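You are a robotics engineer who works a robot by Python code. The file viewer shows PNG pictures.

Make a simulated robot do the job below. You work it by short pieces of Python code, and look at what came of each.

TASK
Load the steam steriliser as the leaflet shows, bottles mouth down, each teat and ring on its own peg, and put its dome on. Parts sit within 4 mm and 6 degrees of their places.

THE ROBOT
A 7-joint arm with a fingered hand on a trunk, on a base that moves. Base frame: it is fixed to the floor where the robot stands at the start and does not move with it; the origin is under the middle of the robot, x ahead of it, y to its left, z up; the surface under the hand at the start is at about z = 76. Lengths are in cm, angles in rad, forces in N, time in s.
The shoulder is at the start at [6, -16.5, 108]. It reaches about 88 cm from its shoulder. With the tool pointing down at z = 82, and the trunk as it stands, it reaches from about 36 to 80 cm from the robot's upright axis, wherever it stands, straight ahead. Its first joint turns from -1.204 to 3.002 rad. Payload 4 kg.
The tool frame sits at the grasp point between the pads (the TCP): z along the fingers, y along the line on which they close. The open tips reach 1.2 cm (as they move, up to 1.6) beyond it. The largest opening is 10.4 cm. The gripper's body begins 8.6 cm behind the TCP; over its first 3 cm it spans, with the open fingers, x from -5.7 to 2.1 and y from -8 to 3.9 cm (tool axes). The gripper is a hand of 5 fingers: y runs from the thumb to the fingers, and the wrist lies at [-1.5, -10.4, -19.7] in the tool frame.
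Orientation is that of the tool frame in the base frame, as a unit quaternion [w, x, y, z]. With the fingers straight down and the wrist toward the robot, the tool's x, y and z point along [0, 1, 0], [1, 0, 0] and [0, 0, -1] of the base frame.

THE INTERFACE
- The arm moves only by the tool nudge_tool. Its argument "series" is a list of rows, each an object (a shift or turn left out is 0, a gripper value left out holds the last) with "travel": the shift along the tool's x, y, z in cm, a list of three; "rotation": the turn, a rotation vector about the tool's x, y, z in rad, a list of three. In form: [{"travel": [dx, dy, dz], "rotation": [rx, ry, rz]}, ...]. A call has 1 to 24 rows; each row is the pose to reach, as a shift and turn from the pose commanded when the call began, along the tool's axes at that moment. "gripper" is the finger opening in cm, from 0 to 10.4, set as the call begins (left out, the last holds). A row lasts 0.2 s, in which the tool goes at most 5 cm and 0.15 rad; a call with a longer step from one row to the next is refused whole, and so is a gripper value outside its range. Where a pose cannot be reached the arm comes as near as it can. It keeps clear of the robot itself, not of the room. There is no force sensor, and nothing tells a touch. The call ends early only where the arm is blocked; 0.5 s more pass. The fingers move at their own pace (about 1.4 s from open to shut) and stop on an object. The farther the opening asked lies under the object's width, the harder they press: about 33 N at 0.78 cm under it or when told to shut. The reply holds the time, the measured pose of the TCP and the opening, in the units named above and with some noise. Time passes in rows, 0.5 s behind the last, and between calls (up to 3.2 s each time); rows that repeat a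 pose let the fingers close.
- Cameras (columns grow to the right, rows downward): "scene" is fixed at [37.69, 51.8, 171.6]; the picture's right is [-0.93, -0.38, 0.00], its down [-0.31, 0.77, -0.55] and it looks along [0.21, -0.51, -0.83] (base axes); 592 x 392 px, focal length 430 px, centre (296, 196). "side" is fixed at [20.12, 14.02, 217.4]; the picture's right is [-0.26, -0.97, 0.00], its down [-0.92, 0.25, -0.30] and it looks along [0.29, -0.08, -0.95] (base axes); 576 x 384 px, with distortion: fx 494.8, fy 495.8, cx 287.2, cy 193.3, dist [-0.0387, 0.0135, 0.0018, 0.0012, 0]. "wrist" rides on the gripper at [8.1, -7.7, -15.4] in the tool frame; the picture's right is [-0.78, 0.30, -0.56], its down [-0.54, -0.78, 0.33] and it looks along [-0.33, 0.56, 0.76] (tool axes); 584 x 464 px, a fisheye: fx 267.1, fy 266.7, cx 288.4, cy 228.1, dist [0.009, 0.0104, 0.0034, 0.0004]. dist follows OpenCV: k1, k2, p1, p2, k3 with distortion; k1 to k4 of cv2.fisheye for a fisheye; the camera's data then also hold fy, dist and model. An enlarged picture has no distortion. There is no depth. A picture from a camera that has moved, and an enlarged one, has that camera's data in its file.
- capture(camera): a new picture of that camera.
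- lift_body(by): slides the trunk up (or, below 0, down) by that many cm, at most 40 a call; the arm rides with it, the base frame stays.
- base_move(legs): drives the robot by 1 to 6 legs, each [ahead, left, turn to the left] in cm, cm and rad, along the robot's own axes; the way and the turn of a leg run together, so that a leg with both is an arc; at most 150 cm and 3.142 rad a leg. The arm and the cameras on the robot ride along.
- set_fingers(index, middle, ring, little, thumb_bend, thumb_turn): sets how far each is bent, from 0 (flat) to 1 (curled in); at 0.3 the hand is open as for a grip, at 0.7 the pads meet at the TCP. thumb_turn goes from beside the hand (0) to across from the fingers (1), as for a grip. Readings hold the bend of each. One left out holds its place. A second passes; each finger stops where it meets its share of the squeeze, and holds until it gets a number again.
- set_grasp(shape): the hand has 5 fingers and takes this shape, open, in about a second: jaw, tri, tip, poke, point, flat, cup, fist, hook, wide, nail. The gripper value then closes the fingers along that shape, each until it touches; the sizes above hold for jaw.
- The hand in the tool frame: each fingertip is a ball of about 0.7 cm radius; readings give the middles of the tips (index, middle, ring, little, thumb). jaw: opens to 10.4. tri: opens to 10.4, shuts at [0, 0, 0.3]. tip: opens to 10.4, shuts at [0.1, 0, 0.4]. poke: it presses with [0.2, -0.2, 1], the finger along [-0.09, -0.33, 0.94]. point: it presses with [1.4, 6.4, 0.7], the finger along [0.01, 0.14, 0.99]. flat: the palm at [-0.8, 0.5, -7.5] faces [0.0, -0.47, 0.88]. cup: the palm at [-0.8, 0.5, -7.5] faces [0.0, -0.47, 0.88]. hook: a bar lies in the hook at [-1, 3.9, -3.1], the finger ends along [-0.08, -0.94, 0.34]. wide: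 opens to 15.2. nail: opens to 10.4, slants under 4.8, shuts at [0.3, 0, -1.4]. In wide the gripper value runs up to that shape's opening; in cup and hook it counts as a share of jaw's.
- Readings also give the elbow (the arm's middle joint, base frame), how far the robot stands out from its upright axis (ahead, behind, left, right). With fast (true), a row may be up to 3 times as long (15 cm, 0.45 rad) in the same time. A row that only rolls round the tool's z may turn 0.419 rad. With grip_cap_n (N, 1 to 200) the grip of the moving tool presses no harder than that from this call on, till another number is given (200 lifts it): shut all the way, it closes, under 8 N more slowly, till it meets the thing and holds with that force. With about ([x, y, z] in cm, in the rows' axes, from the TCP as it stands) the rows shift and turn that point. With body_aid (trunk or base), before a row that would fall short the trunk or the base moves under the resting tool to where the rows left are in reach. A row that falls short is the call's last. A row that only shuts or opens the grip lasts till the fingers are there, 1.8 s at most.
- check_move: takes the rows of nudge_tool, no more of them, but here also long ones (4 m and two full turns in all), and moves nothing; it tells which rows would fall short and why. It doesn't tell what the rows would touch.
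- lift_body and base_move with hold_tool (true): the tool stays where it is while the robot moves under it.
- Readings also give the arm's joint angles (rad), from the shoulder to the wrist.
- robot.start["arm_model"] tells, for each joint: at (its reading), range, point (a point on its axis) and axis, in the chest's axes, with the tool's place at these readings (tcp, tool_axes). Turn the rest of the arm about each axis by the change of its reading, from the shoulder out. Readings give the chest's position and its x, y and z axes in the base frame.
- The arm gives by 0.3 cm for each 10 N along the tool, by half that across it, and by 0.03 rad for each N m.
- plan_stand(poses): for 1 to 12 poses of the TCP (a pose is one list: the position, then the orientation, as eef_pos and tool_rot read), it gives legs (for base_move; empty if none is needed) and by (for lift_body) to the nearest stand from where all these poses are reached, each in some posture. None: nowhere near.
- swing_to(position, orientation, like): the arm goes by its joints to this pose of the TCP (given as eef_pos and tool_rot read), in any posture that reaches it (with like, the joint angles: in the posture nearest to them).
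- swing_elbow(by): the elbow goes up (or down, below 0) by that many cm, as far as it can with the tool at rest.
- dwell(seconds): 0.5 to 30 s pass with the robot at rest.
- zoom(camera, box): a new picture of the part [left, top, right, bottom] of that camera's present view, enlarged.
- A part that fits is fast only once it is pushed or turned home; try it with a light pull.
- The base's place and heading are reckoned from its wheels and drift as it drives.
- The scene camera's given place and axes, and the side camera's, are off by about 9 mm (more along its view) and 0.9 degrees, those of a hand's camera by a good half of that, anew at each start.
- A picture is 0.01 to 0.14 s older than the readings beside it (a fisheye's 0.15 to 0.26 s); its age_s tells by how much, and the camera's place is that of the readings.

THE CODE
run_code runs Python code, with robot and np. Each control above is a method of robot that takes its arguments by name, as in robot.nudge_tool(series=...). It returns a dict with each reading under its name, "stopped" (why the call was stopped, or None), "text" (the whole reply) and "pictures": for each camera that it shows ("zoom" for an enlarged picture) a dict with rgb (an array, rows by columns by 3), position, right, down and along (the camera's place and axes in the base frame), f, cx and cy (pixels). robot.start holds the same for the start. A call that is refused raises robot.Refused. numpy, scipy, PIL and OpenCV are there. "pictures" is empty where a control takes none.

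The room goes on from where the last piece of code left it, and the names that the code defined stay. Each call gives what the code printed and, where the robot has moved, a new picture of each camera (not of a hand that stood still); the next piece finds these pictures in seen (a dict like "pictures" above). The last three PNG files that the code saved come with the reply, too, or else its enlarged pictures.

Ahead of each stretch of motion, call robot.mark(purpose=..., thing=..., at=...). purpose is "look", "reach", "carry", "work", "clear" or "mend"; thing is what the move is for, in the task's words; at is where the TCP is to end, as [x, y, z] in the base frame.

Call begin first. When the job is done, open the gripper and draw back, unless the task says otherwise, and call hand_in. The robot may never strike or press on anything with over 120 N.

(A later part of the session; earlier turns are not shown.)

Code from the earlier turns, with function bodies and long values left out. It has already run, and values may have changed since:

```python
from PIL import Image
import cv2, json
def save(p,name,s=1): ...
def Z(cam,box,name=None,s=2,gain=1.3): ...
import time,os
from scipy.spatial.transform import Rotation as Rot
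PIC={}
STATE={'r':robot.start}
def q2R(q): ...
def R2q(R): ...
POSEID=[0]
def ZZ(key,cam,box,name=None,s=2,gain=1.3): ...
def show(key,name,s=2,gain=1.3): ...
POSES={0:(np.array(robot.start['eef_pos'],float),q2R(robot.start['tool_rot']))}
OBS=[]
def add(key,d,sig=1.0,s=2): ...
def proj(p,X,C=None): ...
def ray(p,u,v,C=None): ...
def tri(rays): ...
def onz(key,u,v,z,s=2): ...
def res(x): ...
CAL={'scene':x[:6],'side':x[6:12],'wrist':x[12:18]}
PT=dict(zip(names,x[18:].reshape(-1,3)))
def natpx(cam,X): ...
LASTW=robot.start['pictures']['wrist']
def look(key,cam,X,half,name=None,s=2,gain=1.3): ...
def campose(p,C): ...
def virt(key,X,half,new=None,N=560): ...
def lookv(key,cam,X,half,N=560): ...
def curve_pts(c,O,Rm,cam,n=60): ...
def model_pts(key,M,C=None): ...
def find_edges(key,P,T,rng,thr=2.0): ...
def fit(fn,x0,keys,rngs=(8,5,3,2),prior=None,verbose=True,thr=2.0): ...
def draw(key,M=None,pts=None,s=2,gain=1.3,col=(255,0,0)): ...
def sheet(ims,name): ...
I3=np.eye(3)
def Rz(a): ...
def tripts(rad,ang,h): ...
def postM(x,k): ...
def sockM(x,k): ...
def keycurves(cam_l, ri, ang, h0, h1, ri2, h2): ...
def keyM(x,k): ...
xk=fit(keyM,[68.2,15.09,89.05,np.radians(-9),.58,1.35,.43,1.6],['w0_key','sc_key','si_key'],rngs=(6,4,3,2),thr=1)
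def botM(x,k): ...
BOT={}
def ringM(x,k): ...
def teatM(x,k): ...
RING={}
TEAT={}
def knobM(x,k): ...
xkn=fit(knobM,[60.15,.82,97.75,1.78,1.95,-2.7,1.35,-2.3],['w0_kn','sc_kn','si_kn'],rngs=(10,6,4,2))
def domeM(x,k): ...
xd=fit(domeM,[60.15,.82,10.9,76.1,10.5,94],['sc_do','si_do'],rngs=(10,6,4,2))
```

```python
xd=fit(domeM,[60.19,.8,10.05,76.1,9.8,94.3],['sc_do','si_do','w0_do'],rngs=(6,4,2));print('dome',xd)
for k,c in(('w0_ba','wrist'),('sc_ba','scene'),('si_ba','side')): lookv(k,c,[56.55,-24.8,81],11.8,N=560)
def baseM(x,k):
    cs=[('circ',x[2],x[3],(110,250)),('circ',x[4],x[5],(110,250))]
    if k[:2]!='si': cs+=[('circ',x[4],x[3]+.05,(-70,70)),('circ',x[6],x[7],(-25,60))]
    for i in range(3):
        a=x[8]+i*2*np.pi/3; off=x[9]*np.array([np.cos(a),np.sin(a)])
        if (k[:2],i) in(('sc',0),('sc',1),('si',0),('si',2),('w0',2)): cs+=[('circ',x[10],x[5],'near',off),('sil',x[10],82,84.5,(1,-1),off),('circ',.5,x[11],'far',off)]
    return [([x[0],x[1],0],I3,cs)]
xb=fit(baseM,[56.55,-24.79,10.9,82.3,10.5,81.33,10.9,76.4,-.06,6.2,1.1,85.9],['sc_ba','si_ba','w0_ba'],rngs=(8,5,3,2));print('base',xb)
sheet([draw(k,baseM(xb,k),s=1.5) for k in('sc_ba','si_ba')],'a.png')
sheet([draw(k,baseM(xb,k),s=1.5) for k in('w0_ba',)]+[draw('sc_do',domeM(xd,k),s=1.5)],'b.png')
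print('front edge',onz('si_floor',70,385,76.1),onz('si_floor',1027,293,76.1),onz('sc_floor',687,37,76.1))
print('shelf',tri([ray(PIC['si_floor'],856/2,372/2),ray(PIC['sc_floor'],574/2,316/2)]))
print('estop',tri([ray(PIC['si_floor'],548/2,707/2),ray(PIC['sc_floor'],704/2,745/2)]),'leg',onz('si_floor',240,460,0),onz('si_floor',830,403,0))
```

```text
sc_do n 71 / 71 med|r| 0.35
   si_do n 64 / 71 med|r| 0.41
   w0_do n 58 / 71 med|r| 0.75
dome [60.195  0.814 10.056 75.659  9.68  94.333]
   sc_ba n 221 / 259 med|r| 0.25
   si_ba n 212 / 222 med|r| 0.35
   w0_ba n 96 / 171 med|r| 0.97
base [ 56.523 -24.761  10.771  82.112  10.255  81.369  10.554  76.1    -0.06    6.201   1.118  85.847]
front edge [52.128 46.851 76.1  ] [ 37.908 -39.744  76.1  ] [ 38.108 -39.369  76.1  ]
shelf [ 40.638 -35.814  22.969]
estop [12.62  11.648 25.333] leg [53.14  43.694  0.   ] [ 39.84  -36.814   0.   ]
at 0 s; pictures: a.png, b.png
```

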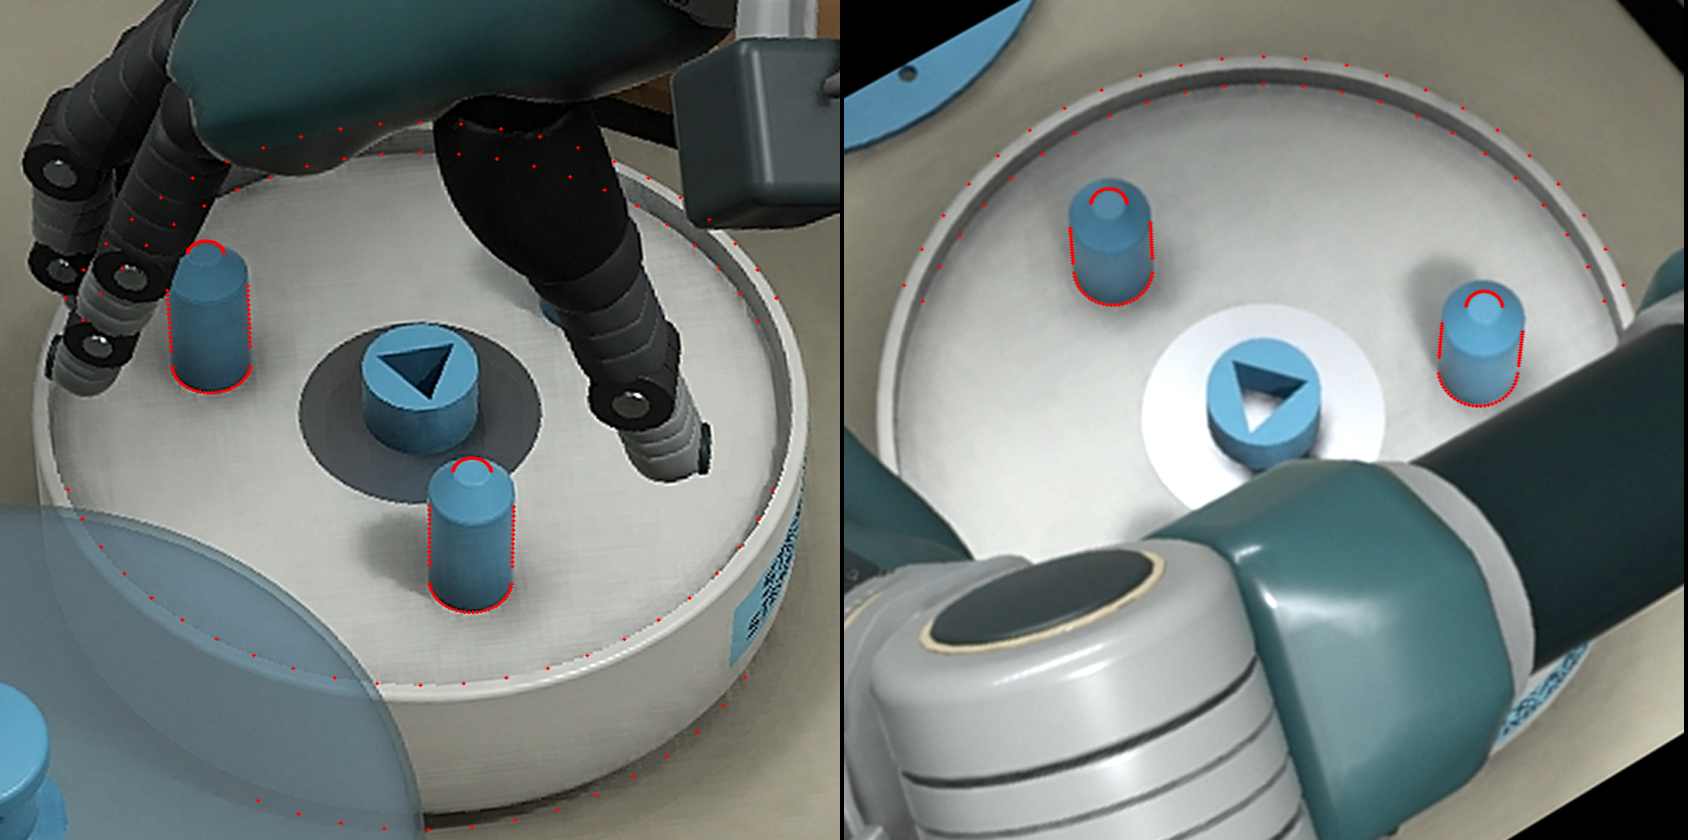

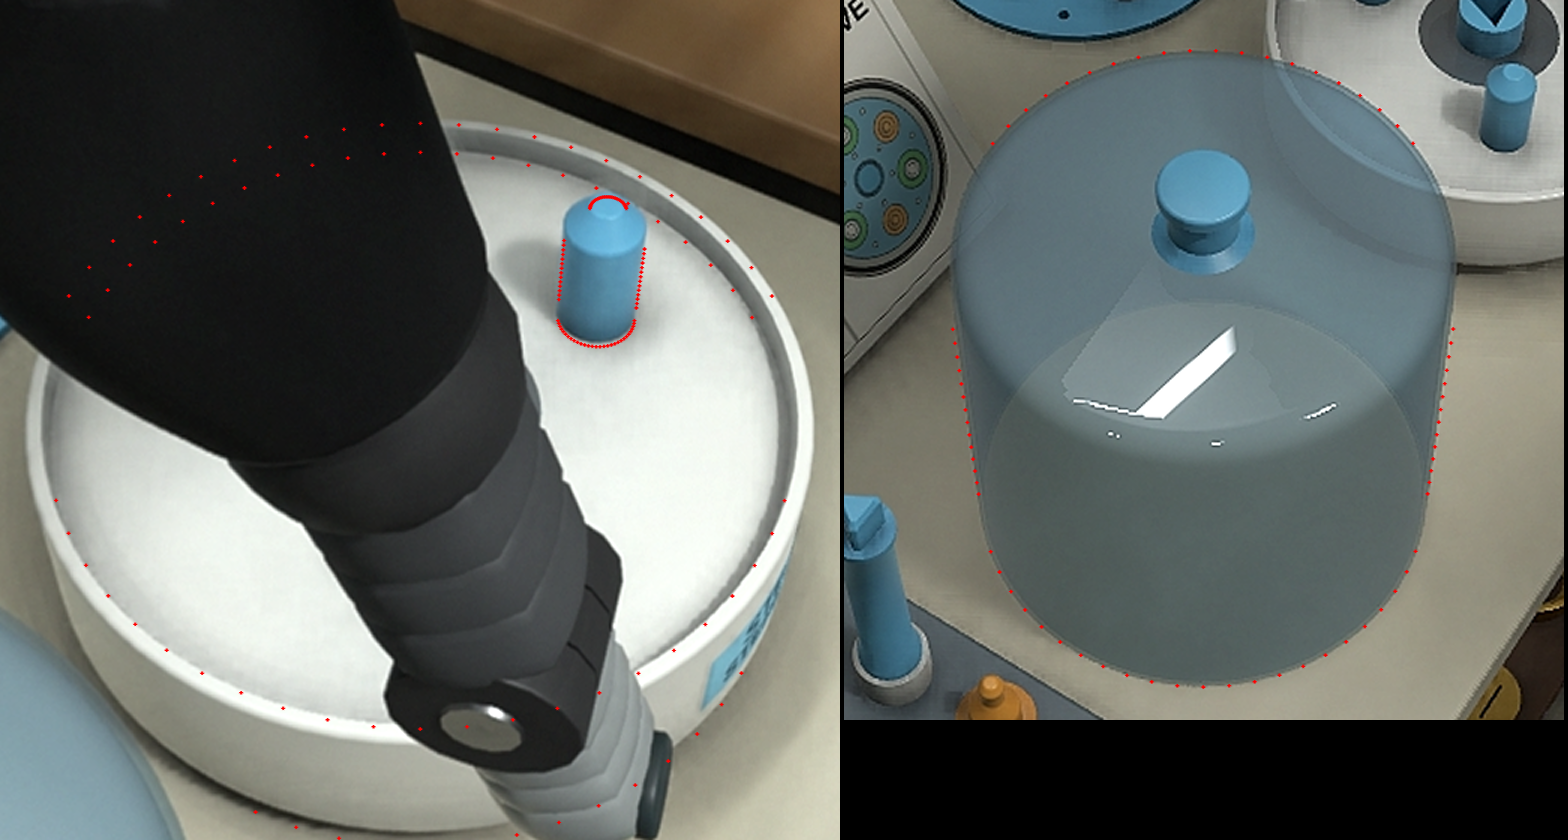

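```python
AM=robot.start['arm_model']; Q0=np.array(AM['at']); QR=np.array(AM['range']); AP=np.array(AM['point']); AX=np.array(AM['axis']); AX/=np.linalg.norm(AX,axis=1)[:,None]
TCP0=np.array(AM['tcp']); TR0=np.array(AM['tool_axes']).T; U,_,Vt=np.linalg.svd(TR0); TR0=U@Vt
def rod(a,t):
    K=np.array([[0,-a[2],a[1]],[a[2],0,-a[0]],[-a[1],a[0],0]]); return np.eye(3)+np.sin(t)*K+(1-np.cos(t))*K@K
def fk(q):
    R=np.eye(3);t=np.zeros(3);ps=[];ax=[]
    for i in range(7):
        ps.append(R@AP[i]+t);ax.append(R@AX[i])
        Ri=rod(AX[i],q[i]-Q0[i]); t=R@(AP[i]-Ri@AP[i])+t; R=R@Ri
    return R@TCP0+t,R@TR0,np.array(ps),np.array(ax)
QM=QR.mean(1);QH=(QR[:,1]-QR[:,0])/2
def ik(p,R,q,it=60,null=.15):
    q=q.copy()
    for k in range(it):
        t,Rt,ps,ax=fk(q); e=np.r_[(p-t)/30,Rot.from_matrix(R@Rt.T).as_rotvec()]
        J=np.vstack([np.cross(ax,t-ps).T/30,ax.T]); Ji=J.T@np.linalg.inv(J@J.T+1e-3*np.eye(6))
        u=(q-QM)/QH; dq=Ji@e+(np.eye(7)-Ji@J)@(-null*u**7*(k<it-8))
        q=np.clip(q+dq*min(1,.3/(abs(dq).max()+1e-9)),QR[:,0],QR[:,1])
    t,Rt,ps,ax=fk(q); return q,np.linalg.norm(p-t)+30*np.linalg.norm(Rot.from_matrix(R@Rt.T).as_rotvec()),ps
RD=np.array([[0,1,0],[1,0,0],[0,0,-1.]]).T
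def RT(yaw,rx=0,ry=0): return Rz(np.radians(yaw))@RD@Rot.from_rotvec(np.radians([rx,ry,0])).as_matrix()
TASK=[('post',[68.2,15.1,88],15),('postup',[64,5,112],15),('sock',[56.5,-24.8,93],20),('b1',[74.7,36.6,85],30),('b1up',[74.7,36.6,100],30),('pA',[62.7,-25.1,90],40),('pB',[53.8,-19.2,104],40),('pC',[53.1,-30,90],0),('pCup',[53.1,-30,104],0),('tray',[80.4,-28.3,79],-20),('trayon',[56.5,-24.8,102],-20),('r3',[56.7,18.4,78],30),('r1',[61.8,34.2,78],30),('t1',[68.3,33,79.5],30),('ringon',[53.5,-19.5,100],0),('knob',[60.2,.8,97],0),('domeup',[56.5,-24.8,123],0)]
def evalstand(bx,by,h,dz,verbose=False):
    Rc=Rz(h);pc=np.array([bx,by,108+dz]); out=[]; q=Q0.copy()
    for n,p,yaw in TASK:
        q,e,ps=ik(Rc.T@(np.array(p)-pc),Rc.T@RT(yaw),Q0)
        m=np.minimum(q-QR[:,0],QR[:,1]-q); m[3]=min(q[3]-.35,QR[3,1]-q[3])
        out.append(m.min()-e)
        if verbose: print(n.ljust(7),q,'err %.2f marg %.2f'%(e,m.min()),'elbow',Rc@ps[3]+pc)
    return np.array(out)
t0=time.time()
for st in [(14,12,0,0),(14,12,0,10),(14,12,0,20),(16,18,0,10),(18,22,-.16,10),(12,16,.2,10),(14,6,.3,10),(16,24,0,15)]:
    o=evalstand(*st); print(st,np.round(o,2))
print(time.time()-t0)
```

```text
(14, 12, 0, 0) [  0.61   0.52  -5.5    0.3    0.29 -22.6  -11.58   0.18   0.13   0.66   0.36   0.35   0.43   0.45   0.22   0.24   0.16]
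(14, 12, 0, 10) [  0.5    0.46  -5.3    0.26   0.31 -26.14 -14.72   0.42   0.14   0.74   0.27   0.14   0.38   0.41   0.15   0.2    0.28]
(14, 12, 0, 20) [  0.3    0.37  -2.46   0.18   0.29 -30.16 -17.5    0.46   0.3    0.46   0.29  -2.66   0.22   0.33   0.19   0.27   0.31]
(16, 18, 0, 10) [  0.46   0.38 -15.14   0.47   0.51 -34.57 -20.72  -1.27  -3.38   0.55   0.35   0.09   0.28   0.41   0.23   0.13   0.11]
(18, 22, -0.16, 10) [  0.48   0.41 -20.17   0.4    0.44 -35.23 -26.05  -7.69  -7.01   0.33   0.46   0.12   0.25   0.4    0.21   0.17   0.  ]
(12, 16, 0.2, 10) [  0.47   0.41 -13.88   0.64   0.69 -34.99 -18.45   0.02  -2.38   0.56   0.36   0.1    0.3    0.43   0.24   0.16   0.13]
(14, 6, 0.3, 10) [  0.45   0.33   0.26   0.5    0.55 -20.83  -8.54   0.23   0.21   0.56   0.08   0.1    0.38   0.47  -3.15   0.07   0.4 ]
(16, 24, 0, 15) [  0.37   0.34 -24.84   0.57   0.68 -41.76 -28.72 -13.12 -10.72   0.05   0.51   0.03   0.12   0.28   0.17   0.19  -2.65]
5.857935905456543
at 0 s; pictures: none, as the robot has not moved
```

```python
def yawmap(st,p,yaws,verbose=False,rx=0,ry=0):
    bx,by,h,dz=st;Rc=Rz(h);pc=np.array([bx,by,108+dz]);o=[]
    for y in yaws:
        q,e,ps=ik(Rc.T@(np.array(p)-pc),Rc.T@RT(y,rx,ry),Q0); m=np.minimum(q-QR[:,0],QR[:,1]-q)
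        o.append('%5.2f(%d)'%(max(-9,m.min()-e),m.argmin()+1))
        if verbose: print(y,q,'%.2f'%e,Rc@ps[3]+pc)
    return ' '.join(o)
yaws=range(-120,91,15)
yawmap((14,10,0,10),[56.5,-24.8,92],yaws,True)
for st in[(14,10,0,10),(14,10,0,0)]:
    print(st,'  ',' '.join('%8d'%y for y in yaws))
    for n,p,y in TASK: print(n.ljust(16),yawmap(st,p,yaws))
```

```text
-120 [ 1.846  1.053 -2.12   1.883 -1.693  1.863 -0.259] 0.00 [ 37.583 -34.988 122.119]
-105 [ 1.811  1.112 -2.068  1.987 -1.865  1.855 -0.457] 0.00 [ 36.072 -35.991 121.175]
-90 [ 1.718  1.194 -1.954  2.085 -2.046  1.838 -0.687] 0.00 [ 33.887 -37.22  119.49 ]
-75 [ 1.549  1.288 -1.765  2.17  -2.215  1.784 -0.95 ] 0.00 [ 31.068 -38.392 117.502]
-60 [ 1.347  1.381 -1.555  2.234 -2.333  1.663 -1.218] 0.00 [ 27.891 -39.304 116.297]
-45 [ 1.183  1.474 -1.398  2.271 -2.383  1.473 -1.471] 0.00 [ 24.703 -39.943 116.448]
-30 [ 1.087  1.564 -1.319  2.277 -2.37   1.24  -1.725] 0.00 [ 21.845 -40.278 117.546]
-15 [ 1.044  1.639 -1.295  2.251 -2.289  1.002 -2.015] 0.00 [ 19.633 -40.341 118.772]
0 [ 0.97   1.687 -1.236  2.195 -2.11   0.796 -2.383] 0.00 [ 18.355 -40.276 119.816]
15 [ 0.854  1.707 -1.13   2.117 -1.807  0.663 -2.862] 0.00 [ 18.121 -40.216 120.602]
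30 [ 1.185  1.671 -1.414  2.016 -1.48   0.719 -3.002] 13.21 [ 18.481 -40.316 118.933]
45 [ 1.218  1.605 -1.409  1.883 -1.219  0.844 -3.002] 27.95 [ 20.558 -40.338 118.133]
60 [ 0.738  1.496 -0.862  1.737 -1.113  1.053 -3.002] 38.37 [ 23.395 -40.087 115.986]
75 [ 0.36   1.101 -0.114  1.619 -1.412  1.588 -3.002] 42.52 [ 27.095 -36.533 104.223]
90 [ 0.524  0.952 -0.146  1.499 -1.496  1.843 -3.002] 49.52 [ 31.45  -33.836 101.81 ]
(14, 10, 0, 10)        -120     -105      -90      -75      -60      -45      -30      -15        0       15       30       45       60       75       90
post              0.14(6)  0.19(6)  0.25(6)  0.30(6)  0.36(6)  0.43(6)  0.51(6)  0.61(6)  0.53(5)  0.50(5)  0.59(5)  0.53(7)  0.04(7) -9.00(7) -9.00(7)
postup            0.07(6)  0.13(6)  0.20(6)  0.26(6)  0.31(6)  0.36(6)  0.41(6)  0.47(6)  0.47(4)  0.47(4)  0.50(4)  0.22(7) -3.50(7) -9.00(7) -9.00(7)
sock              0.13(6)  0.14(6)  0.16(6)  0.21(6)  0.27(4)  0.24(4)  0.23(4)  0.26(4)  0.31(4)  0.13(7) -9.00(7) -9.00(7) -9.00(7) -9.00(7) -9.00(7)
b1               -9.00(2) -9.00(2) -9.00(2) -9.00(2) -9.00(2) -9.00(2) -9.00(2) -6.24(2)  0.05(2)  0.14(2)  0.20(2)  0.23(2) -7.19(7) -9.00(7) -9.00(7)
b1up             -9.00(2) -9.00(2) -9.00(2) -9.00(2) -9.00(2) -9.00(2) -9.00(2) -1.23(2)  0.10(2)  0.18(2)  0.24(2)  0.27(2) -4.57(7) -9.00(7) -9.00(2)
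pA                0.20(6)  0.23(6)  0.26(6)  0.32(6)  0.43(6)  0.46(4)  0.45(4)  0.47(4)  0.52(4)  0.09(7) -9.00(7) -9.00(7) -9.00(7) -9.00(7) -9.00(7)
pB                0.06(6)  0.07(6)  0.08(6)  0.09(6)  0.11(6)  0.09(4)  0.07(4)  0.09(4)  0.13(4)  0.20(4) -4.17(7) -9.00(7) -9.00(7) -9.00(7) -9.00(6)
pC                0.11(6)  0.13(6)  0.20(6)  0.31(4)  0.26(4)  0.24(4)  0.26(4)  0.30(4)  0.37(4) -4.95(7) -9.00(7) -9.00(7) -9.00(7) -9.00(7) -9.00(7)
pCup             -1.39(6) -1.90(6) -1.91(6)  0.04(6)  0.22(6)  0.22(4)  0.24(4)  0.28(4)  0.22(7) -5.69(7) -9.00(7) -9.00(7) -9.00(7) -9.00(7) -9.00(6)
tray             -2.70(4)  0.25(4)  0.63(6)  0.69(5)  0.61(5)  0.57(5)  0.59(5)  0.68(7)  0.15(7) -9.00(7) -9.00(7) -9.00(7) -9.00(4) -9.00(7) -9.00(7)
trayon            0.04(6)  0.06(6)  0.07(6)  0.10(6)  0.18(6)  0.23(4)  0.22(4)  0.25(4)  0.30(4)  0.05(7) -9.00(7) -9.00(7) -9.00(7) -9.00(7) -9.00(6)
r3                0.26(2)  0.24(2)  0.25(2)  0.27(2)  0.30(2)  0.35(2)  0.41(2)  0.45(3)  0.31(5)  0.19(5)  0.15(5)  0.26(5)  0.46(5)  0.31(3) -9.00(7)
r1               -9.00(2) -9.00(2) -9.00(2) -9.00(2) -9.00(2) -5.33(2)  0.02(2)  0.10(2)  0.18(2)  0.25(2)  0.33(2)  0.39(2)  0.40(2)  0.01(7) -9.00(7)
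t1               -9.00(6) -9.00(2) -9.00(2) -9.00(2) -9.00(2) -7.55(2)  0.03(2)  0.12(2)  0.20(2)  0.28(2)  0.35(2)  0.39(2)  0.23(7) -9.00(7) -9.00(7)
ringon            0.09(6)  0.10(6)  0.10(6)  0.11(6)  0.12(4)  0.07(4)  0.05(4)  0.07(4)  0.11(4)  0.18(4) -4.92(7) -9.00(7) -9.00(7) -9.00(7) -9.00(6)
knob              0.24(6)  0.27(6)  0.30(6)  0.33(6)  0.35(6)  0.36(4)  0.28(4)  0.23(4)  0.21(4)  0.22(4)  0.27(4)  0.25(7) -6.03(7) -9.00(7) -9.00(7)
domeup           -4.39(3) -0.70(6) -0.66(6) -0.68(6) -0.15(6)  0.05(6)  0.13(6)  0.21(6)  0.28(6)  0.08(7) -5.90(7) -9.00(6) -9.00(6) -9.00(6) -9.00(6)
(14, 10, 0, 0)        -120     -105      -90      -75      -60      -45      -30      -15        0       15       30       45       60       75       90
post              0.08(6)  0.14(6)  0.21(6)  0.28(6)  0.35(6)  0.41(6)  0.48(6)  0.55(6)  0.64(6)  0.64(4)  0.66(4)  0.43(7) -0.32(7) -9.00(7) -9.00(7)
postup           -2.09(6) -0.01(6)  0.08(6)  0.16(6)  0.23(6)  0.29(6)  0.36(6)  0.42(6)  0.47(6)  0.53(6)  0.49(7)  0.19(7) -3.03(7) -9.00(7) -9.00(7)
sock              0.04(6)  0.05(6)  0.06(6)  0.09(6)  0.16(6)  0.23(4)  0.23(4)  0.25(4)  0.31(4)  0.05(7) -9.00(7) -9.00(7) -9.00(7) -9.00(7) -9.00(6)
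b1               -9.00(2) -9.00(2) -9.00(2) -9.00(2) -9.00(2) -9.00(2) -9.00(2) -1.62(2)  0.09(2)  0.18(2)  0.24(2)  0.27(2) -4.65(7) -9.00(7) -9.00(2)
b1up             -9.00(2) -9.00(6) -9.00(6) -9.00(6) -9.00(2) -9.00(2) -9.00(2) -4.11(2)  0.07(2)  0.16(2)  0.22(2)  0.21(7) -6.01(7) -9.00(7) -9.00(7)
pA                0.11(6)  0.14(6)  0.17(6)  0.21(6)  0.28(6)  0.42(6)  0.42(4)  0.44(4)  0.44(7)  0.04(7) -9.00(7) -9.00(7) -9.00(7) -9.00(7) -9.00(7)
pB               -0.26(6) -0.10(6)  0.00(6)  0.02(6)  0.05(6)  0.10(6)  0.18(6)  0.21(4)  0.25(4)  0.26(7) -2.27(7) -9.00(7) -9.00(6) -9.00(6) -9.00(6)
pC               -0.55(6) -0.54(6)  0.01(6)  0.12(6)  0.23(4)  0.21(4)  0.22(4)  0.26(4)  0.27(7) -6.15(7) -9.00(7) -9.00(7) -9.00(7) -9.00(7) -9.00(6)
pCup             -4.58(3) -2.10(6) -3.84(6) -4.38(6) -1.02(6)  0.14(6)  0.34(6)  0.39(4)  0.20(7) -4.05(7) -9.00(7) -9.00(7) -9.00(7) -9.00(6) -9.00(6)
tray             -0.21(4)  0.38(6)  0.47(6)  0.58(6)  0.66(5)  0.63(5)  0.67(5)  0.60(7)  0.16(7) -9.00(7) -9.00(7) -9.00(7) -9.00(7) -9.00(7) -9.00(7)
trayon           -0.38(6) -0.25(6) -0.11(6)  0.02(6)  0.06(6)  0.15(6)  0.29(6)  0.34(4)  0.38(7)  0.05(7) -9.00(7) -9.00(7) -9.00(6) -9.00(6) -9.00(6)
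r3                0.26(6)  0.25(2)  0.25(2)  0.27(2)  0.30(2)  0.35(2)  0.42(2)  0.49(6)  0.43(4)  0.39(4)  0.38(4)  0.41(4)  0.46(4)  0.16(7) -9.00(7)
r1               -9.00(2) -9.00(2) -9.00(2) -9.00(2) -8.81(2) -2.62(2)  0.05(2)  0.13(2)  0.21(2)  0.29(2)  0.37(2)  0.43(2)  0.45(2)  0.03(7) -9.00(7)
t1               -9.00(6) -9.00(2) -9.00(2) -9.00(2) -9.00(2) -2.44(2)  0.07(2)  0.16(2)  0.25(2)  0.33(2)  0.40(2)  0.44(2)  0.23(7) -9.00(7) -9.00(7)
ringon           -0.02(6)  0.01(6)  0.03(6)  0.04(6)  0.07(6)  0.12(6)  0.13(4)  0.15(4)  0.19(4)  0.24(7) -3.60(7) -9.00(7) -9.00(7) -9.00(6) -9.00(6)
knob              0.16(6)  0.20(6)  0.25(6)  0.29(6)  0.33(6)  0.36(6)  0.32(4)  0.27(4)  0.25(4)  0.26(4)  0.31(4)  0.21(7) -4.66(7) -9.00(7) -9.00(7)
domeup           -9.00(3) -5.80(3) -0.99(6) -0.89(6) -0.71(6)  0.00(6)  0.06(6)  0.12(6)  0.16(6)  0.05(7) -6.01(7) -9.00(6) -9.00(6) -9.00(6) -9.00(6)
at 0 s; pictures: none, as the robot has not moved
```

```python
TASK=[('post',[68.2,15.1,88],0),('sock',[56.5,-24.8,93],6),('b1',[74.7,36.6,85],20),('b1up',[74.7,36.6,96],20),('pA',[62.7,-25.1,90],-55),('pB',[53.8,-19.2,90],22),('pBup',[53.8,-19.2,100],22),('pCup',[53.1,-30,102],-20),('tray',[80.4,-28.3,79],-10),('trayon',[56.5,-24.8,102],-34),('r3',[56.7,18.4,78],15),('r1',[61.8,34.2,78],15),('t1',[68.3,33,79.5],15),('t3',[63.3,15.3,79.5],15),('ringon',[53.5,-19.5,100],15),('knob',[60.2,.8,97],0),('domeup',[56.5,-24.8,122],-10)]
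out=[]
t0=time.time()
for by in(0,4,8,12):
  for h in(0,.15,.3):
    a=h+.163; ext=12*(np.cos(a)+np.sin(a))+12; bx=46.3+.164*by-(ext+7)/.987
    for dz in(3,10):
        o=evalstand(bx,by,h,dz); out.append((o.min(),bx,by,h,dz,o)); print('%.1f %d %.2f %d'%(bx,by,h,dz),np.round(o,2))
print(time.time()-t0)
```

```text
13.1 0 0.00 3 [  0.49   0.18 -27.24 -25.87   0.31   0.1    0.14   0.15   0.7    0.21   0.42  -0.65  -0.82   0.51   0.11   0.37   0.23]
13.1 0 0.00 10 [  0.47   0.19 -18.73 -25.6    0.37   0.14   0.1    0.09   0.63   0.15   0.34  -3.59  -5.36   0.38   0.06   0.35   0.28]
11.7 0 0.15 3 [ 0.65  0.16 -6.35 -5.15  0.25  0.08  0.12  0.13  0.69  0.16  0.46  0.17  0.18  0.49  0.09  0.32  0.11]
11.7 0 0.15 10 [  0.6    0.18 -10.72  -4.43   0.34   0.12   0.08   0.07   0.62   0.12   0.33   0.13   0.13   0.36   0.04   0.31   0.17]
10.7 0 0.30 3 [ 0.61  0.15  0.21  0.22  0.21  0.06  0.1   0.12  0.7   0.15  0.43  0.35  0.38  0.46  0.07  0.26 -1.38]
10.7 0 0.30 10 [0.57 0.16 0.15 0.23 0.34 0.1  0.06 0.06 0.62 0.09 0.3  0.31 0.33 0.33 0.02 0.25 0.04]
13.7 4 0.00 3 [ 0.61  0.22 -4.57 -3.7   0.32  0.13  0.17  0.19  0.68  0.21  0.43  0.12  0.13  0.47  0.13  0.29  0.2 ]
13.7 4 0.00 10 [ 0.58  0.23 -9.   -3.46  0.4   0.16  0.13  0.13  0.69  0.15  0.28  0.09  0.1   0.33  0.09  0.28  0.26]
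12.4 4 0.15 3 [0.64 0.21 0.17 0.18 0.27 0.11 0.15 0.18 0.67 0.19 0.41 0.28 0.32 0.44 0.12 0.25 0.07]
12.4 4 0.15 10 [0.56 0.22 0.13 0.18 0.39 0.15 0.11 0.12 0.69 0.13 0.26 0.25 0.28 0.3  0.07 0.23 0.15]
11.4 4 0.30 3 [ 0.6   0.2   0.39  0.4   0.28  0.1   0.14  0.18  0.68  0.17  0.37  0.47  0.51  0.41  0.11  0.19 -3.72]
11.4 4 0.30 10 [0.53 0.21 0.35 0.4  0.39 0.14 0.1  0.12 0.7  0.11 0.23 0.42 0.47 0.27 0.06 0.18 0.09]
14.4 8 0.00 3 [0.66 0.27 0.13 0.14 0.34 0.17 0.16 0.25 0.57 0.24 0.37 0.23 0.26 0.42 0.18 0.23 0.17]
14.4 8 0.00 10 [0.54 0.29 0.1  0.14 0.44 0.21 0.17 0.2  0.62 0.18 0.22 0.2  0.23 0.27 0.13 0.21 0.24]
13.1 8 0.15 3 [0.62 0.27 0.33 0.34 0.33 0.16 0.12 0.25 0.56 0.22 0.35 0.39 0.44 0.4  0.17 0.19 0.04]
13.1 8 0.15 10 [0.52 0.28 0.29 0.34 0.43 0.2  0.15 0.19 0.63 0.16 0.19 0.36 0.4  0.25 0.12 0.17 0.15]
12.1 8 0.30 3 [ 0.57  0.27  0.54  0.55  0.37  0.14  0.06  0.25  0.56  0.21  0.31  0.54  0.59  0.37  0.16  0.14 -5.85]
12.1 8 0.30 10 [0.49 0.28 0.5  0.55 0.4  0.2  0.07 0.2  0.64 0.15 0.16 0.43 0.49 0.22 0.12 0.12 0.4 ]
15.0 12 0.00 3 [ 0.6   0.24  0.27  0.28  0.38  0.02 -0.12  0.33  0.44  0.28  0.31  0.33  0.38  0.38  0.16  0.18  0.15]
15.0 12 0.00 10 [ 0.5   0.35  0.24  0.28  0.48  0.16 -0.03  0.27  0.48  0.22  0.15  0.31  0.34  0.23  0.19  0.17  0.24]
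13.7 12 0.15 3 [ 0.54  0.2   0.46  0.48  0.41 -1.32 -1.37  0.33  0.43  0.27  0.28  0.51  0.56  0.36  0.11  0.15  0.01]
13.7 12 0.15 10 [ 0.47  0.36  0.43  0.47  0.45  0.27 -2.01  0.28  0.47  0.21  0.12  0.4   0.46  0.2   0.14  0.13  0.2 ]
12.7 12 0.30 3 [ 0.48  0.12  0.67  0.68  0.4  -4.34 -2.81  0.31  0.42  0.26  0.25  0.49  0.54  0.34  0.05  0.1  -7.18]
12.7 12 0.30 10 [ 0.44  0.36  0.63  0.68  0.44  0.27 -4.39  0.26  0.47  0.21  0.08  0.37  0.43  0.17  0.05  0.08  0.4 ]
17.83863091468811
at 0 s; pictures: none, as the robot has not moved
```

```python
# leaflet plane frame
LO=PT['leafTL'].copy(); LU=PT['leafTR']-LO; LW=np.linalg.norm(LU); LU/=LW; LV=PT['leafBL']-LO; LV-=LU*(LV@LU); LH=np.linalg.norm(LV); LV/=LH
print(LW,LH)
def leafX(a,b): return LO+np.multiply.outer(a,LU)+np.multiply.outer(b,LV)
for i,(a,b) in enumerate([(10.5,9),(31.5,9),(10.5,22),(31.5,22)]):
    for pre,cam in(('w0','wrist'),('sc','scene'),('si','side')): look('%s_L%d'%(pre,i),cam,leafX(a,b),10 if cam=='wrist' else 9)
p0,R0=POSES[0]; tips=np.array(robot.start['fingertips'])
ims=[]
for j in(0,4):
    X=p0+R0@tips[j]; row=[]
    for pre,cam in(('w0','wrist'),('sc','scene'),('si','side')):
        k='%s_tip%d'%(pre,j); lookv(k,cam,X,2.5,N=280); im=draw(k,s=2)
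        uv=proj(PIC[k],X)*2; d=np.linalg.norm(campose(PIC[k],CAL)[0]-X); cv2.circle(im,(int(uv[0]),int(uv[1])),int(2*PIC[k]['f']*.7/d),(255,0,0),1); row.append(im)
    ims.append(np.hstack(row))
Image.fromarray(np.vstack(ims)).save('a.png')
for pre,cam in(('sc','scene'),('si','side')): lookv(pre+'_H0',cam,[50.85,-4.4,119.9],4,N=400)
sheet([draw(k,pts=[PT['H_s%d'%i] for i in(1,2,3,4)],s=2,gain=2) for k in('sc_H0','si_H0')],'b.png')
```

```text
41.98117403899969 30.155485615145178
at 0 s; pictures: a.png, b.png
```

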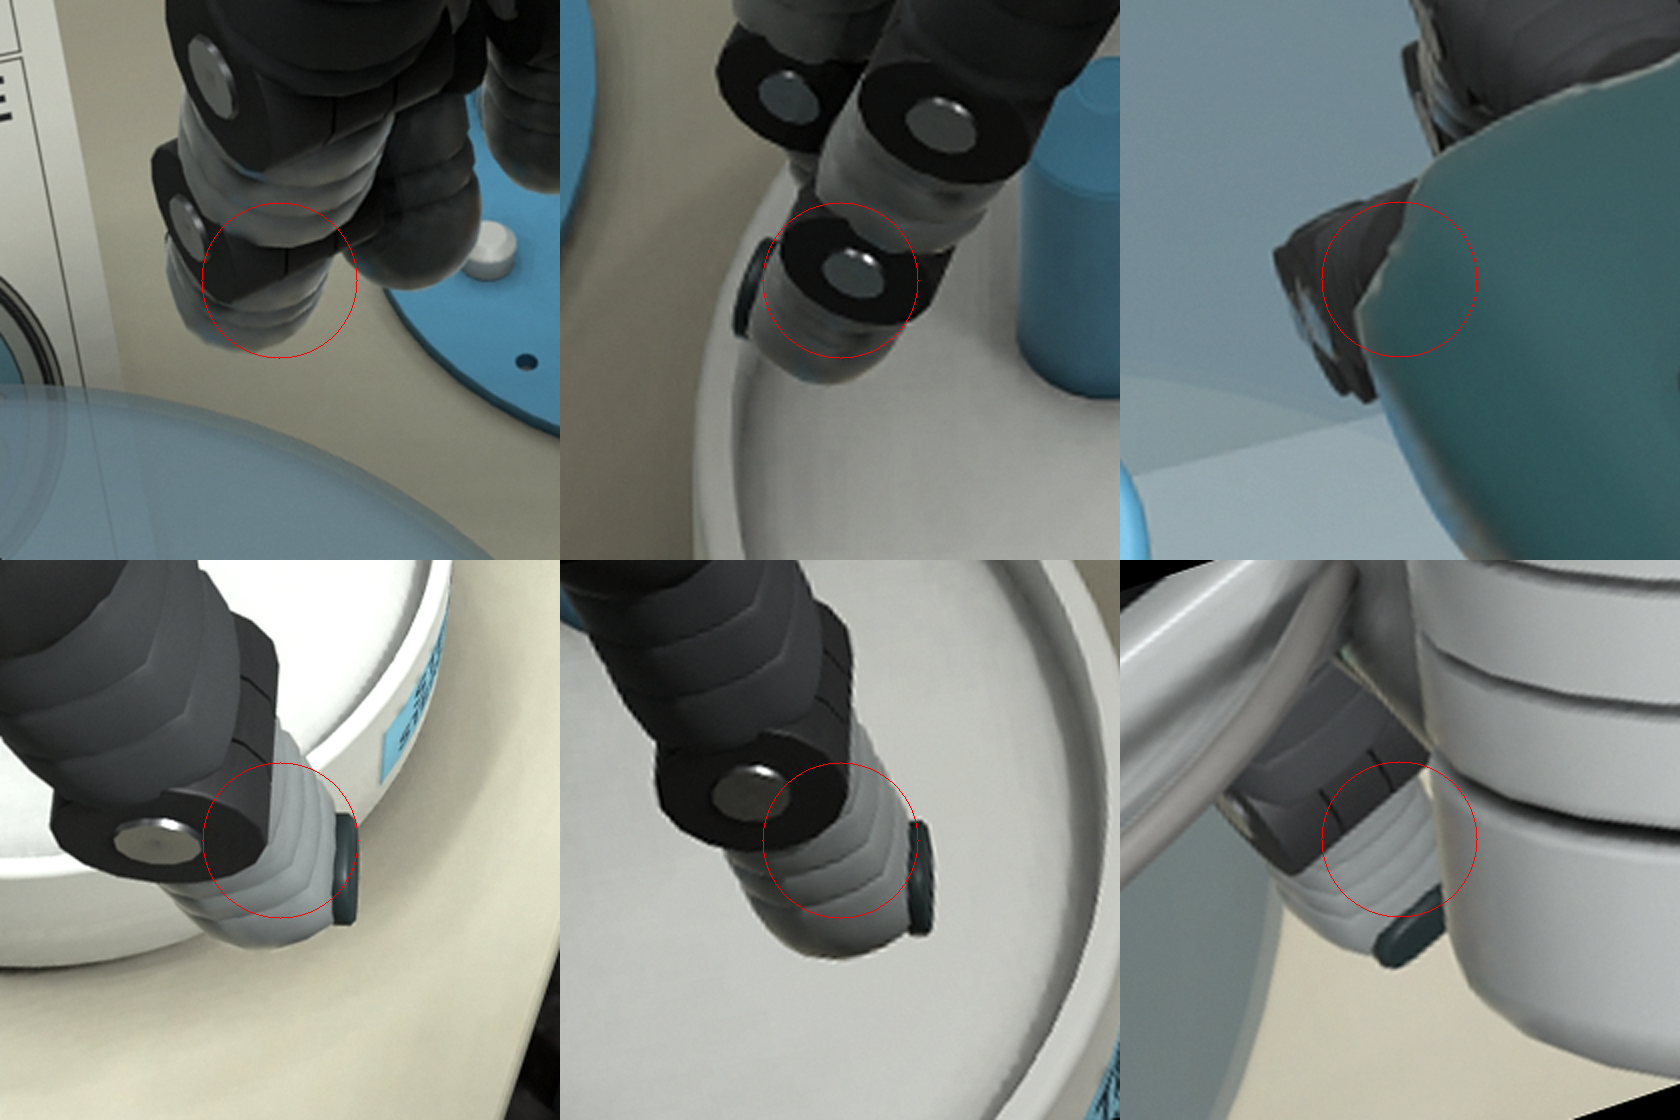

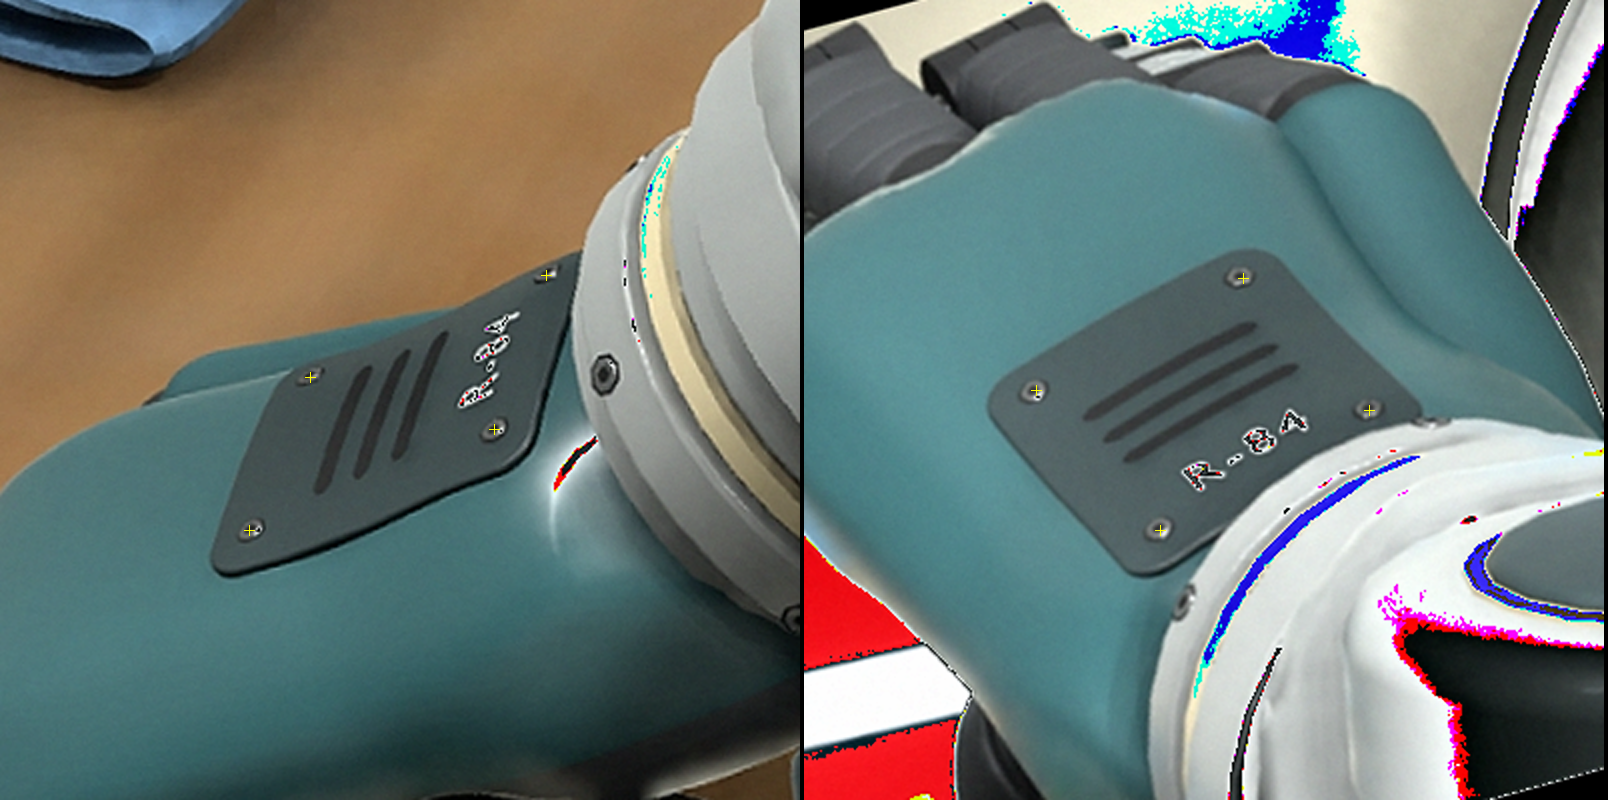

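```python
def draw(key,M=None,pts=None,s=2,gain=1.3,col=(255,0,0)):
    p=PIC[key]; im=cv2.resize(np.clip(p['rgb'].astype(float)*gain,0,255).astype(np.uint8),None,fx=s,fy=s,interpolation=cv2.INTER_CUBIC)
    if M:
        for u,v in proj(p,model_pts(key,M)[0])*s-.5:
            if abs(u)<5000 and abs(v)<5000: cv2.circle(im,(int(u*16),int(v*16)),20,col,-1,cv2.LINE_AA,4)
    if pts is not None:
        for u,v in proj(p,np.atleast_2d(pts))*s-.5:
            if abs(u)<5000 and abs(v)<5000: cv2.drawMarker(im,(int(round(u)),int(round(v))),(255,255,0),cv2.MARKER_CROSS,10,1)
    return im
RES=.04
def patch(key,a,b,h):
    g=np.arange(-h,h+1)*RES; A,B=np.meshgrid(a+g,b+g); X=leafX(A,B); p=PIC[key]; uv=proj(p,X)-.5; H,W=p['rgb'].shape[:2]
    pos,R=campose(p,CAL)
    if ((X-pos)@R)[...,2].min()<1 or uv.min()<1 or uv[...,0].max()>W-2 or uv[...,1].max()>H-2: return None
    if 'gray' not in p: p['gray']=p['rgb'].astype(np.float32).mean(2)
    return cv2.GaussianBlur(cv2.remap(p['gray'],uv[...,0].astype(np.float32),uv[...,1].astype(np.float32),cv2.INTER_CUBIC),(0,0),1.3)
LF={}
for i,(a,b) in enumerate([(10.5,9),(31.5,9),(10.5,22),(31.5,22)]):
    k='si_L%d'%i; im=patch(k,a,b,165)
    if im is None: im=patch(k,a,b,140)
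    h=im.shape[0]//2
    for c in cv2.goodFeaturesToTrack(im,14,.02,60,blockSize=15)[:,0]:
        aa,bb=a+(c[0]-h)*RES,b+(c[1]-h)*RES; t=patch(k,aa,bb,22)
        if t is None or not(1<aa<LW-1 and 1<bb<LH-1.2): continue
        n='L%d'%len(LF); LF[n]=(aa,bb,t); PT[n]=leafX(aa,bb); uv=proj(PIC[k],PT[n]); OBS.append((k,n,uv[0],uv[1],.3))
def matchleaf(keys,srch=14,thr=.9):
    cnt=0
    for n,(a,b,t) in LF.items():
        for k in keys:
            d=PT[n]-LO; a,b=d@LU,d@LV; im=patch(k,a,b,22+srch)
            if im is None: continue
            m=cv2.matchTemplate(im,t,cv2.TM_CCOEFF_NORMED); j,i=np.unravel_index(m.argmax(),m.shape)
            if m[j,i]<thr or min(i,j)<1 or max(i,j)>2*srch-1: continue
            di=.5*(m[j,i-1]-m[j,i+1])/(m[j,i-1]-2*m[j,i]+m[j,i+1]); dj=.5*(m[j-1,i]-m[j+1,i])/(m[j-1,i]-2*m[j,i]+m[j+1,i])
            uv=proj(PIC[k],leafX(a+(i+di-srch)*RES,b+(j+dj-srch)*RES))
            OBS[:]=[o for o in OBS if not(o[0]==k and o[1]==n)]; OBS.append((k,n,uv[0],uv[1],.35)); cnt+=1; break
    return cnt
print(len(LF),matchleaf(['sc_L%d'%i for i in range(4)]),matchleaf(['w0_L%d'%i for i in range(4)]))
HP={}   # hand points: name -> (tool xyz, sigma)
HP['F0_0']=(tips[0].copy(),.04); HP['F4_0']=(tips[4].copy(),.04)
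add('w0_tip0',{'F0_0':(246,272)},2);add('sc_tip0',{'F0_0':(266,307)},2);add('w0_tip4',{'F4_0':(268,309)},2);add('sc_tip4',{'F4_0':(278,320)},2);add('si_tip4',{'F4_0':(256,318)},4)
OBS[:]=[o for o in OBS if not o[1].startswith('H_s')]
add('sc_H0',dict(H_s1=(250,529),H_s2=(309,377),H_s3=(546,273),H_s4=(494,429)),.8);add('si_H0',dict(H_s1=(230,390),H_s2=(436,277),H_s3=(564,410),H_s4=(355,530)),.8)
for i in(1,2,3,4): HP['H_s%d'%i]=(R0.T@(PT.pop('H_s%d'%i)-p0),2.)
HPV={n:v[0].copy() for n,v in HP.items()}
GROUPS=[['tp1','tp2','tp3'],['sp1','sp2','sp3'],['ring1','ring2','ring3'],['matB','matC','matD'],['h%d'%i for i in range(1,7)]+['i1','i3','i4','i6'],['leafTL','leafTR']]
POSEPRI={0:np.array([.03,.03,.03,.0015,.0015,.0015])}
from scipy.sparse import lil_matrix
def toolpose(i,C=None):
    C=C or CAL; p,R=POSES[i]; d=C.get(('pose',i),np.zeros(6)); return p+d[:3],Rot.from_rotvec(d[3:]).as_matrix()@R
def BA(verbose=True):
    global CAL,LO,LU,LV
    wn=sorted({o[1] for o in OBS if o[1] not in HP}); wn=[n for n in wn if len({(PIC[o[0]]['cam'],PIC[o[0]]['pose'] if PIC[o[0]]['cam']=='wrist' else 0) for o in OBS if o[1]==n})>1]
    for n in wn:
        if n not in PT: PT[n]=tri([ray(PIC[o[0]],o[2],o[3]) for o in OBS if o[1]==n])
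    hn=sorted({o[1] for o in OBS if o[1] in HP}); al=wn+hn; ix={n:i for i,n in enumerate(al)}
    oo=[o for o in OBS if o[1] in ix]; ks=sorted({o[0] for o in oo})
    pids=sorted({PIC[o[0]]['pose'] for o in oo if PIC[o[0]]['cam']=='wrist' or o[1] in HP}); ck=['scene','side','wrist']+[('pose',i) for i in pids]; nc=6*len(ck)
    G={k:[o for o in oo if o[0]==k] for k in ks}; GI={k:(np.array([ix[o[1]] for o in g]),np.array([o[2:4] for o in g]),np.array([o[4] for o in g])) for k,g in G.items()}
    s=np.array([.5,.5,.9,.009,.009,.009]); pri=np.concatenate([s,s,s*.55]+[POSEPRI.get(i,np.array([.04,.04,.04,.002,.002,.002])) for i in pids])
    hp0=np.array([HP[n][0] for n in hn]); hs=np.array([np.ones(3)*HP[n][1] for n in hn]); li=[ix[n] for n in wn if n in LF]
    def parts(x):
        C={k:x[6*i:6*i+6] for i,k in enumerate(ck)}; X=x[nc:].reshape(-1,3); rr={}
        for k in ks:
            I,uv,sg=GI[k]; P=X[I].copy(); h=I>=len(wn)
            if h.any(): p,R=toolpose(PIC[k]['pose'],C); P[h]=p+P[h]@R.T
            rr[k]=(proj(PIC[k],P,C)-uv)/sg[:,None]
        return C,X,rr
    def res(x):
        C,X,rr=parts(x); r=np.concatenate([v.ravel() for v in rr.values()]); r=np.sign(r)*np.sqrt(4*np.log1p(r*r/4))
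        e=[x[:nc]/pri,((X[len(wn):]-hp0)/hs).ravel()]
        for g in GROUPS: z=X[[ix[n] for n in g if n in ix],2]; e.append((z-z.mean())/.03)
        L=X[li]-X[li].mean(0); nrm=np.linalg.svd(L,full_matrices=False)[2][2]; nrm*=np.sign(nrm[2]); e.append(L@nrm/.03)
        return np.concatenate([r]+e)
    x=np.r_[np.concatenate([CAL.get(k,np.zeros(6)) for k in ck]),np.array([PT[n] for n in wn]+[HPV.get(n,HP[n][0]) for n in hn]).ravel()]
    lam=1e-4
    for it in range(14):
        r=res(x); J=np.empty((len(r),len(x)))
        for j in range(len(x)): xx=x.copy(); xx[j]+=1e-6; J[:,j]=(res(xx)-r)/1e-6
        Hh=J.T@J; g=J.T@r
        for _ in range(8):
            dx=-np.linalg.solve(Hh+lam*np.diag(np.diag(Hh))*1e-3,g)
            if (res(x+dx)**2).sum()<(r**2).sum(): lam/=10; break
            lam*=30
        gain=(r**2).sum()-(res(x+dx)**2).sum(); x=x+dx
        if gain<.05: break
    C,X,rr=parts(x); CAL={**CAL,**C}
    for n in wn: PT[n]=X[ix[n]].copy()
    for n in hn: HPV[n]=X[ix[n]].copy()
    L=X[li]; c=L.mean(0); nrm=np.linalg.svd(L-c)[2][2]; LO=LO-nrm*((LO-c)@nrm); LU=LU-nrm*(LU@nrm); LU/=np.linalg.norm(LU); LV=LV-nrm*(LV@nrm); LV-=LU*(LV@LU); LV/=np.linalg.norm(LV)
    sd=np.sqrt(np.diag(np.linalg.inv(Hh)))
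    if verbose:
        print('it',it,'cost',(res(x)**2).sum(),'n',len(r))
        for i,k in enumerate(ck): print(k,C[k][:3],np.round(C[k][3:]*1000,1),'sd',sd[6*i:6*i+3],np.round(sd[6*i+3:6*i+6]*1000,1))
        for k in ks:
            bad=[(o[1],np.round(v,1).tolist()) for o,v in zip(G[k],rr[k]) if abs(v).max()>3]
            if bad: print('  bad',k,bad)
t0=time.time();BA();print(time.time()-t0)
for n in('tp1','tp3','h1','knob','k1','bp1'):print(n,PT[n])
print(HPV)
```

```text
53 50 52
it 13 cost 83.36648485946779 n 659
scene [0.158 0.232 2.213] [  4.6 -13.7   2.4] sd [0.23  0.206 0.357] [2.4 2.6 3.2]
side [-0.059 -0.437 -0.434] [ 8.4 -1.7 -1.8] sd [0.276 0.294 0.506] [2.5 2.3 3.3]
wrist [0.094 0.184 0.047] [-5.9 -4.7 -0.1] sd [0.061 0.072 0.099] [2.8 2.6 3.1]
('pose', 0) [-0.001  0.001  0.002] [ 0.3  0.2 -0.4] sd [0.03 0.03 0.03] [1.4 1.4 1.5]
  bad si_L3 [('L52', [3.2, 0.1])]
21.457731008529663
tp1 [66.796 37.376 78.309]
tp3 [64.398 22.604 78.307]
h1 [ 87.56  -30.028  76.578]
knob [60.12   0.421 97.938]
k1 [ 57.729 -25.261  83.563]
bp1 [ 62.704 -25.585  85.939]
{'F0_0': array([0.627, 5.853, 0.232]), 'F4_0': array([ 0.009, -5.933,  0.205]), 'H_s1': array([ -0.107,   0.066, -11.572]), 'H_s2': array([ -2.526,   0.054, -11.544]), 'H_s3': array([ -2.507,  -2.409, -13.424]), 'H_s4': array([ -0.087,  -2.425, -13.419])}
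at 0 s; pictures: none, as the robot has not moved
```

```python
LOG=[]
def note_r(r,pr=True):
    STATE['r']=r; POSEID[0]+=1; POSES[POSEID[0]]=(np.array(r['eef_pos'],float),q2R(r['tool_rot'])); LOG.append({k:v for k,v in r.items() if k!='pictures'})
    global LASTW
    if 'wrist' in r.get('pictures',{}): LASTW=r['pictures']['wrist']
    else: LASTW=robot.capture(camera='wrist')['pictures']['wrist']
    if pr:
        p,R=POSES[POSEID[0]]; print('pose',POSEID[0],'t',r['time'],'stopped',r['stopped'],p,'yaw/rx/ry',ypr(R),'open',r['opening'],'q',r['joint angles'],'elbow',r['elbow'],'chest',r['chest position'])
def ypr(R):
    y=np.arctan2(R[1,1]-R[0,0],R[0,1]+R[1,0]); v=Rot.from_matrix((Rz(y)@RD).T@R).as_rotvec(); return np.degrees([y,v[0],v[1]]).round(2)
robot.mark(purpose='reach',thing='post',at=[65.4,9.3,107.4])
r=robot.base_move(legs=[[13.9,7.6,0.08]]); note_r(r); print(r['text'])
for i in range(3):
    c=robot.capture(camera='wrist'); print(c['text'][:200],c['pictures']['wrist']['position'],c['pictures']['wrist']['along'])
```

```text
pose 1 t 1.9 stopped None [ 65.69   8.93 107.46] yaw/rx/ry [4.46 0.32 0.01] open 10.38 q [1.717, 0.553, -1.134, 1.888, -1.934, 1.836, -1.951] elbow [51.24, -21.99, 113.49] chest [13.83, 7.93, 107.93]
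time: 1.9
eef_pos: [65.69, 8.93, 107.46]
tool_rot: [-0.002, 0.679, 0.734, -0.002]
opening: 10.38
shape: jaw
bend: [0.3, 0.3, 0.3, 0.3, 0.3, 0.97]
fingertips: [[0.64, 5.83, 0.26], [-1.11, 5.86, 0.41], [-2.8, 5.97, -0.03], [-4.3, 5.65, -1.91], [-0.01, -5.91, 0.18]]
joint angles: [1.717, 0.553, -1.134, 1.888, -1.934, 1.836, -1.951]
elbow: [51.24, -21.99, 113.49]
trunk travel left (down, up): [-57.5, 33.5]
robot x, y, heading: [13.01, 8.51, 0.075]
stands out: [59.7, 24.0, 24.0, 40.4]
chest position: [13.83, 7.93, 107.93]
chest axes: [[0.997, 0.0774, -0.003], [-0.0774, 0.997, 0.0018], [0.0031, -0.0016, 1.0]]
taken [ 57.6   16.27 122.99] [ 0.579 -0.289 -0.762]
taken [ 57.6   16.27 122.99] [ 0.579 -0.289 -0.762]
taken [ 57.6   16.27 122.99] [ 0.579 -0.289 -0.762]
at 2 s; pictures: scene, wrist, side
```

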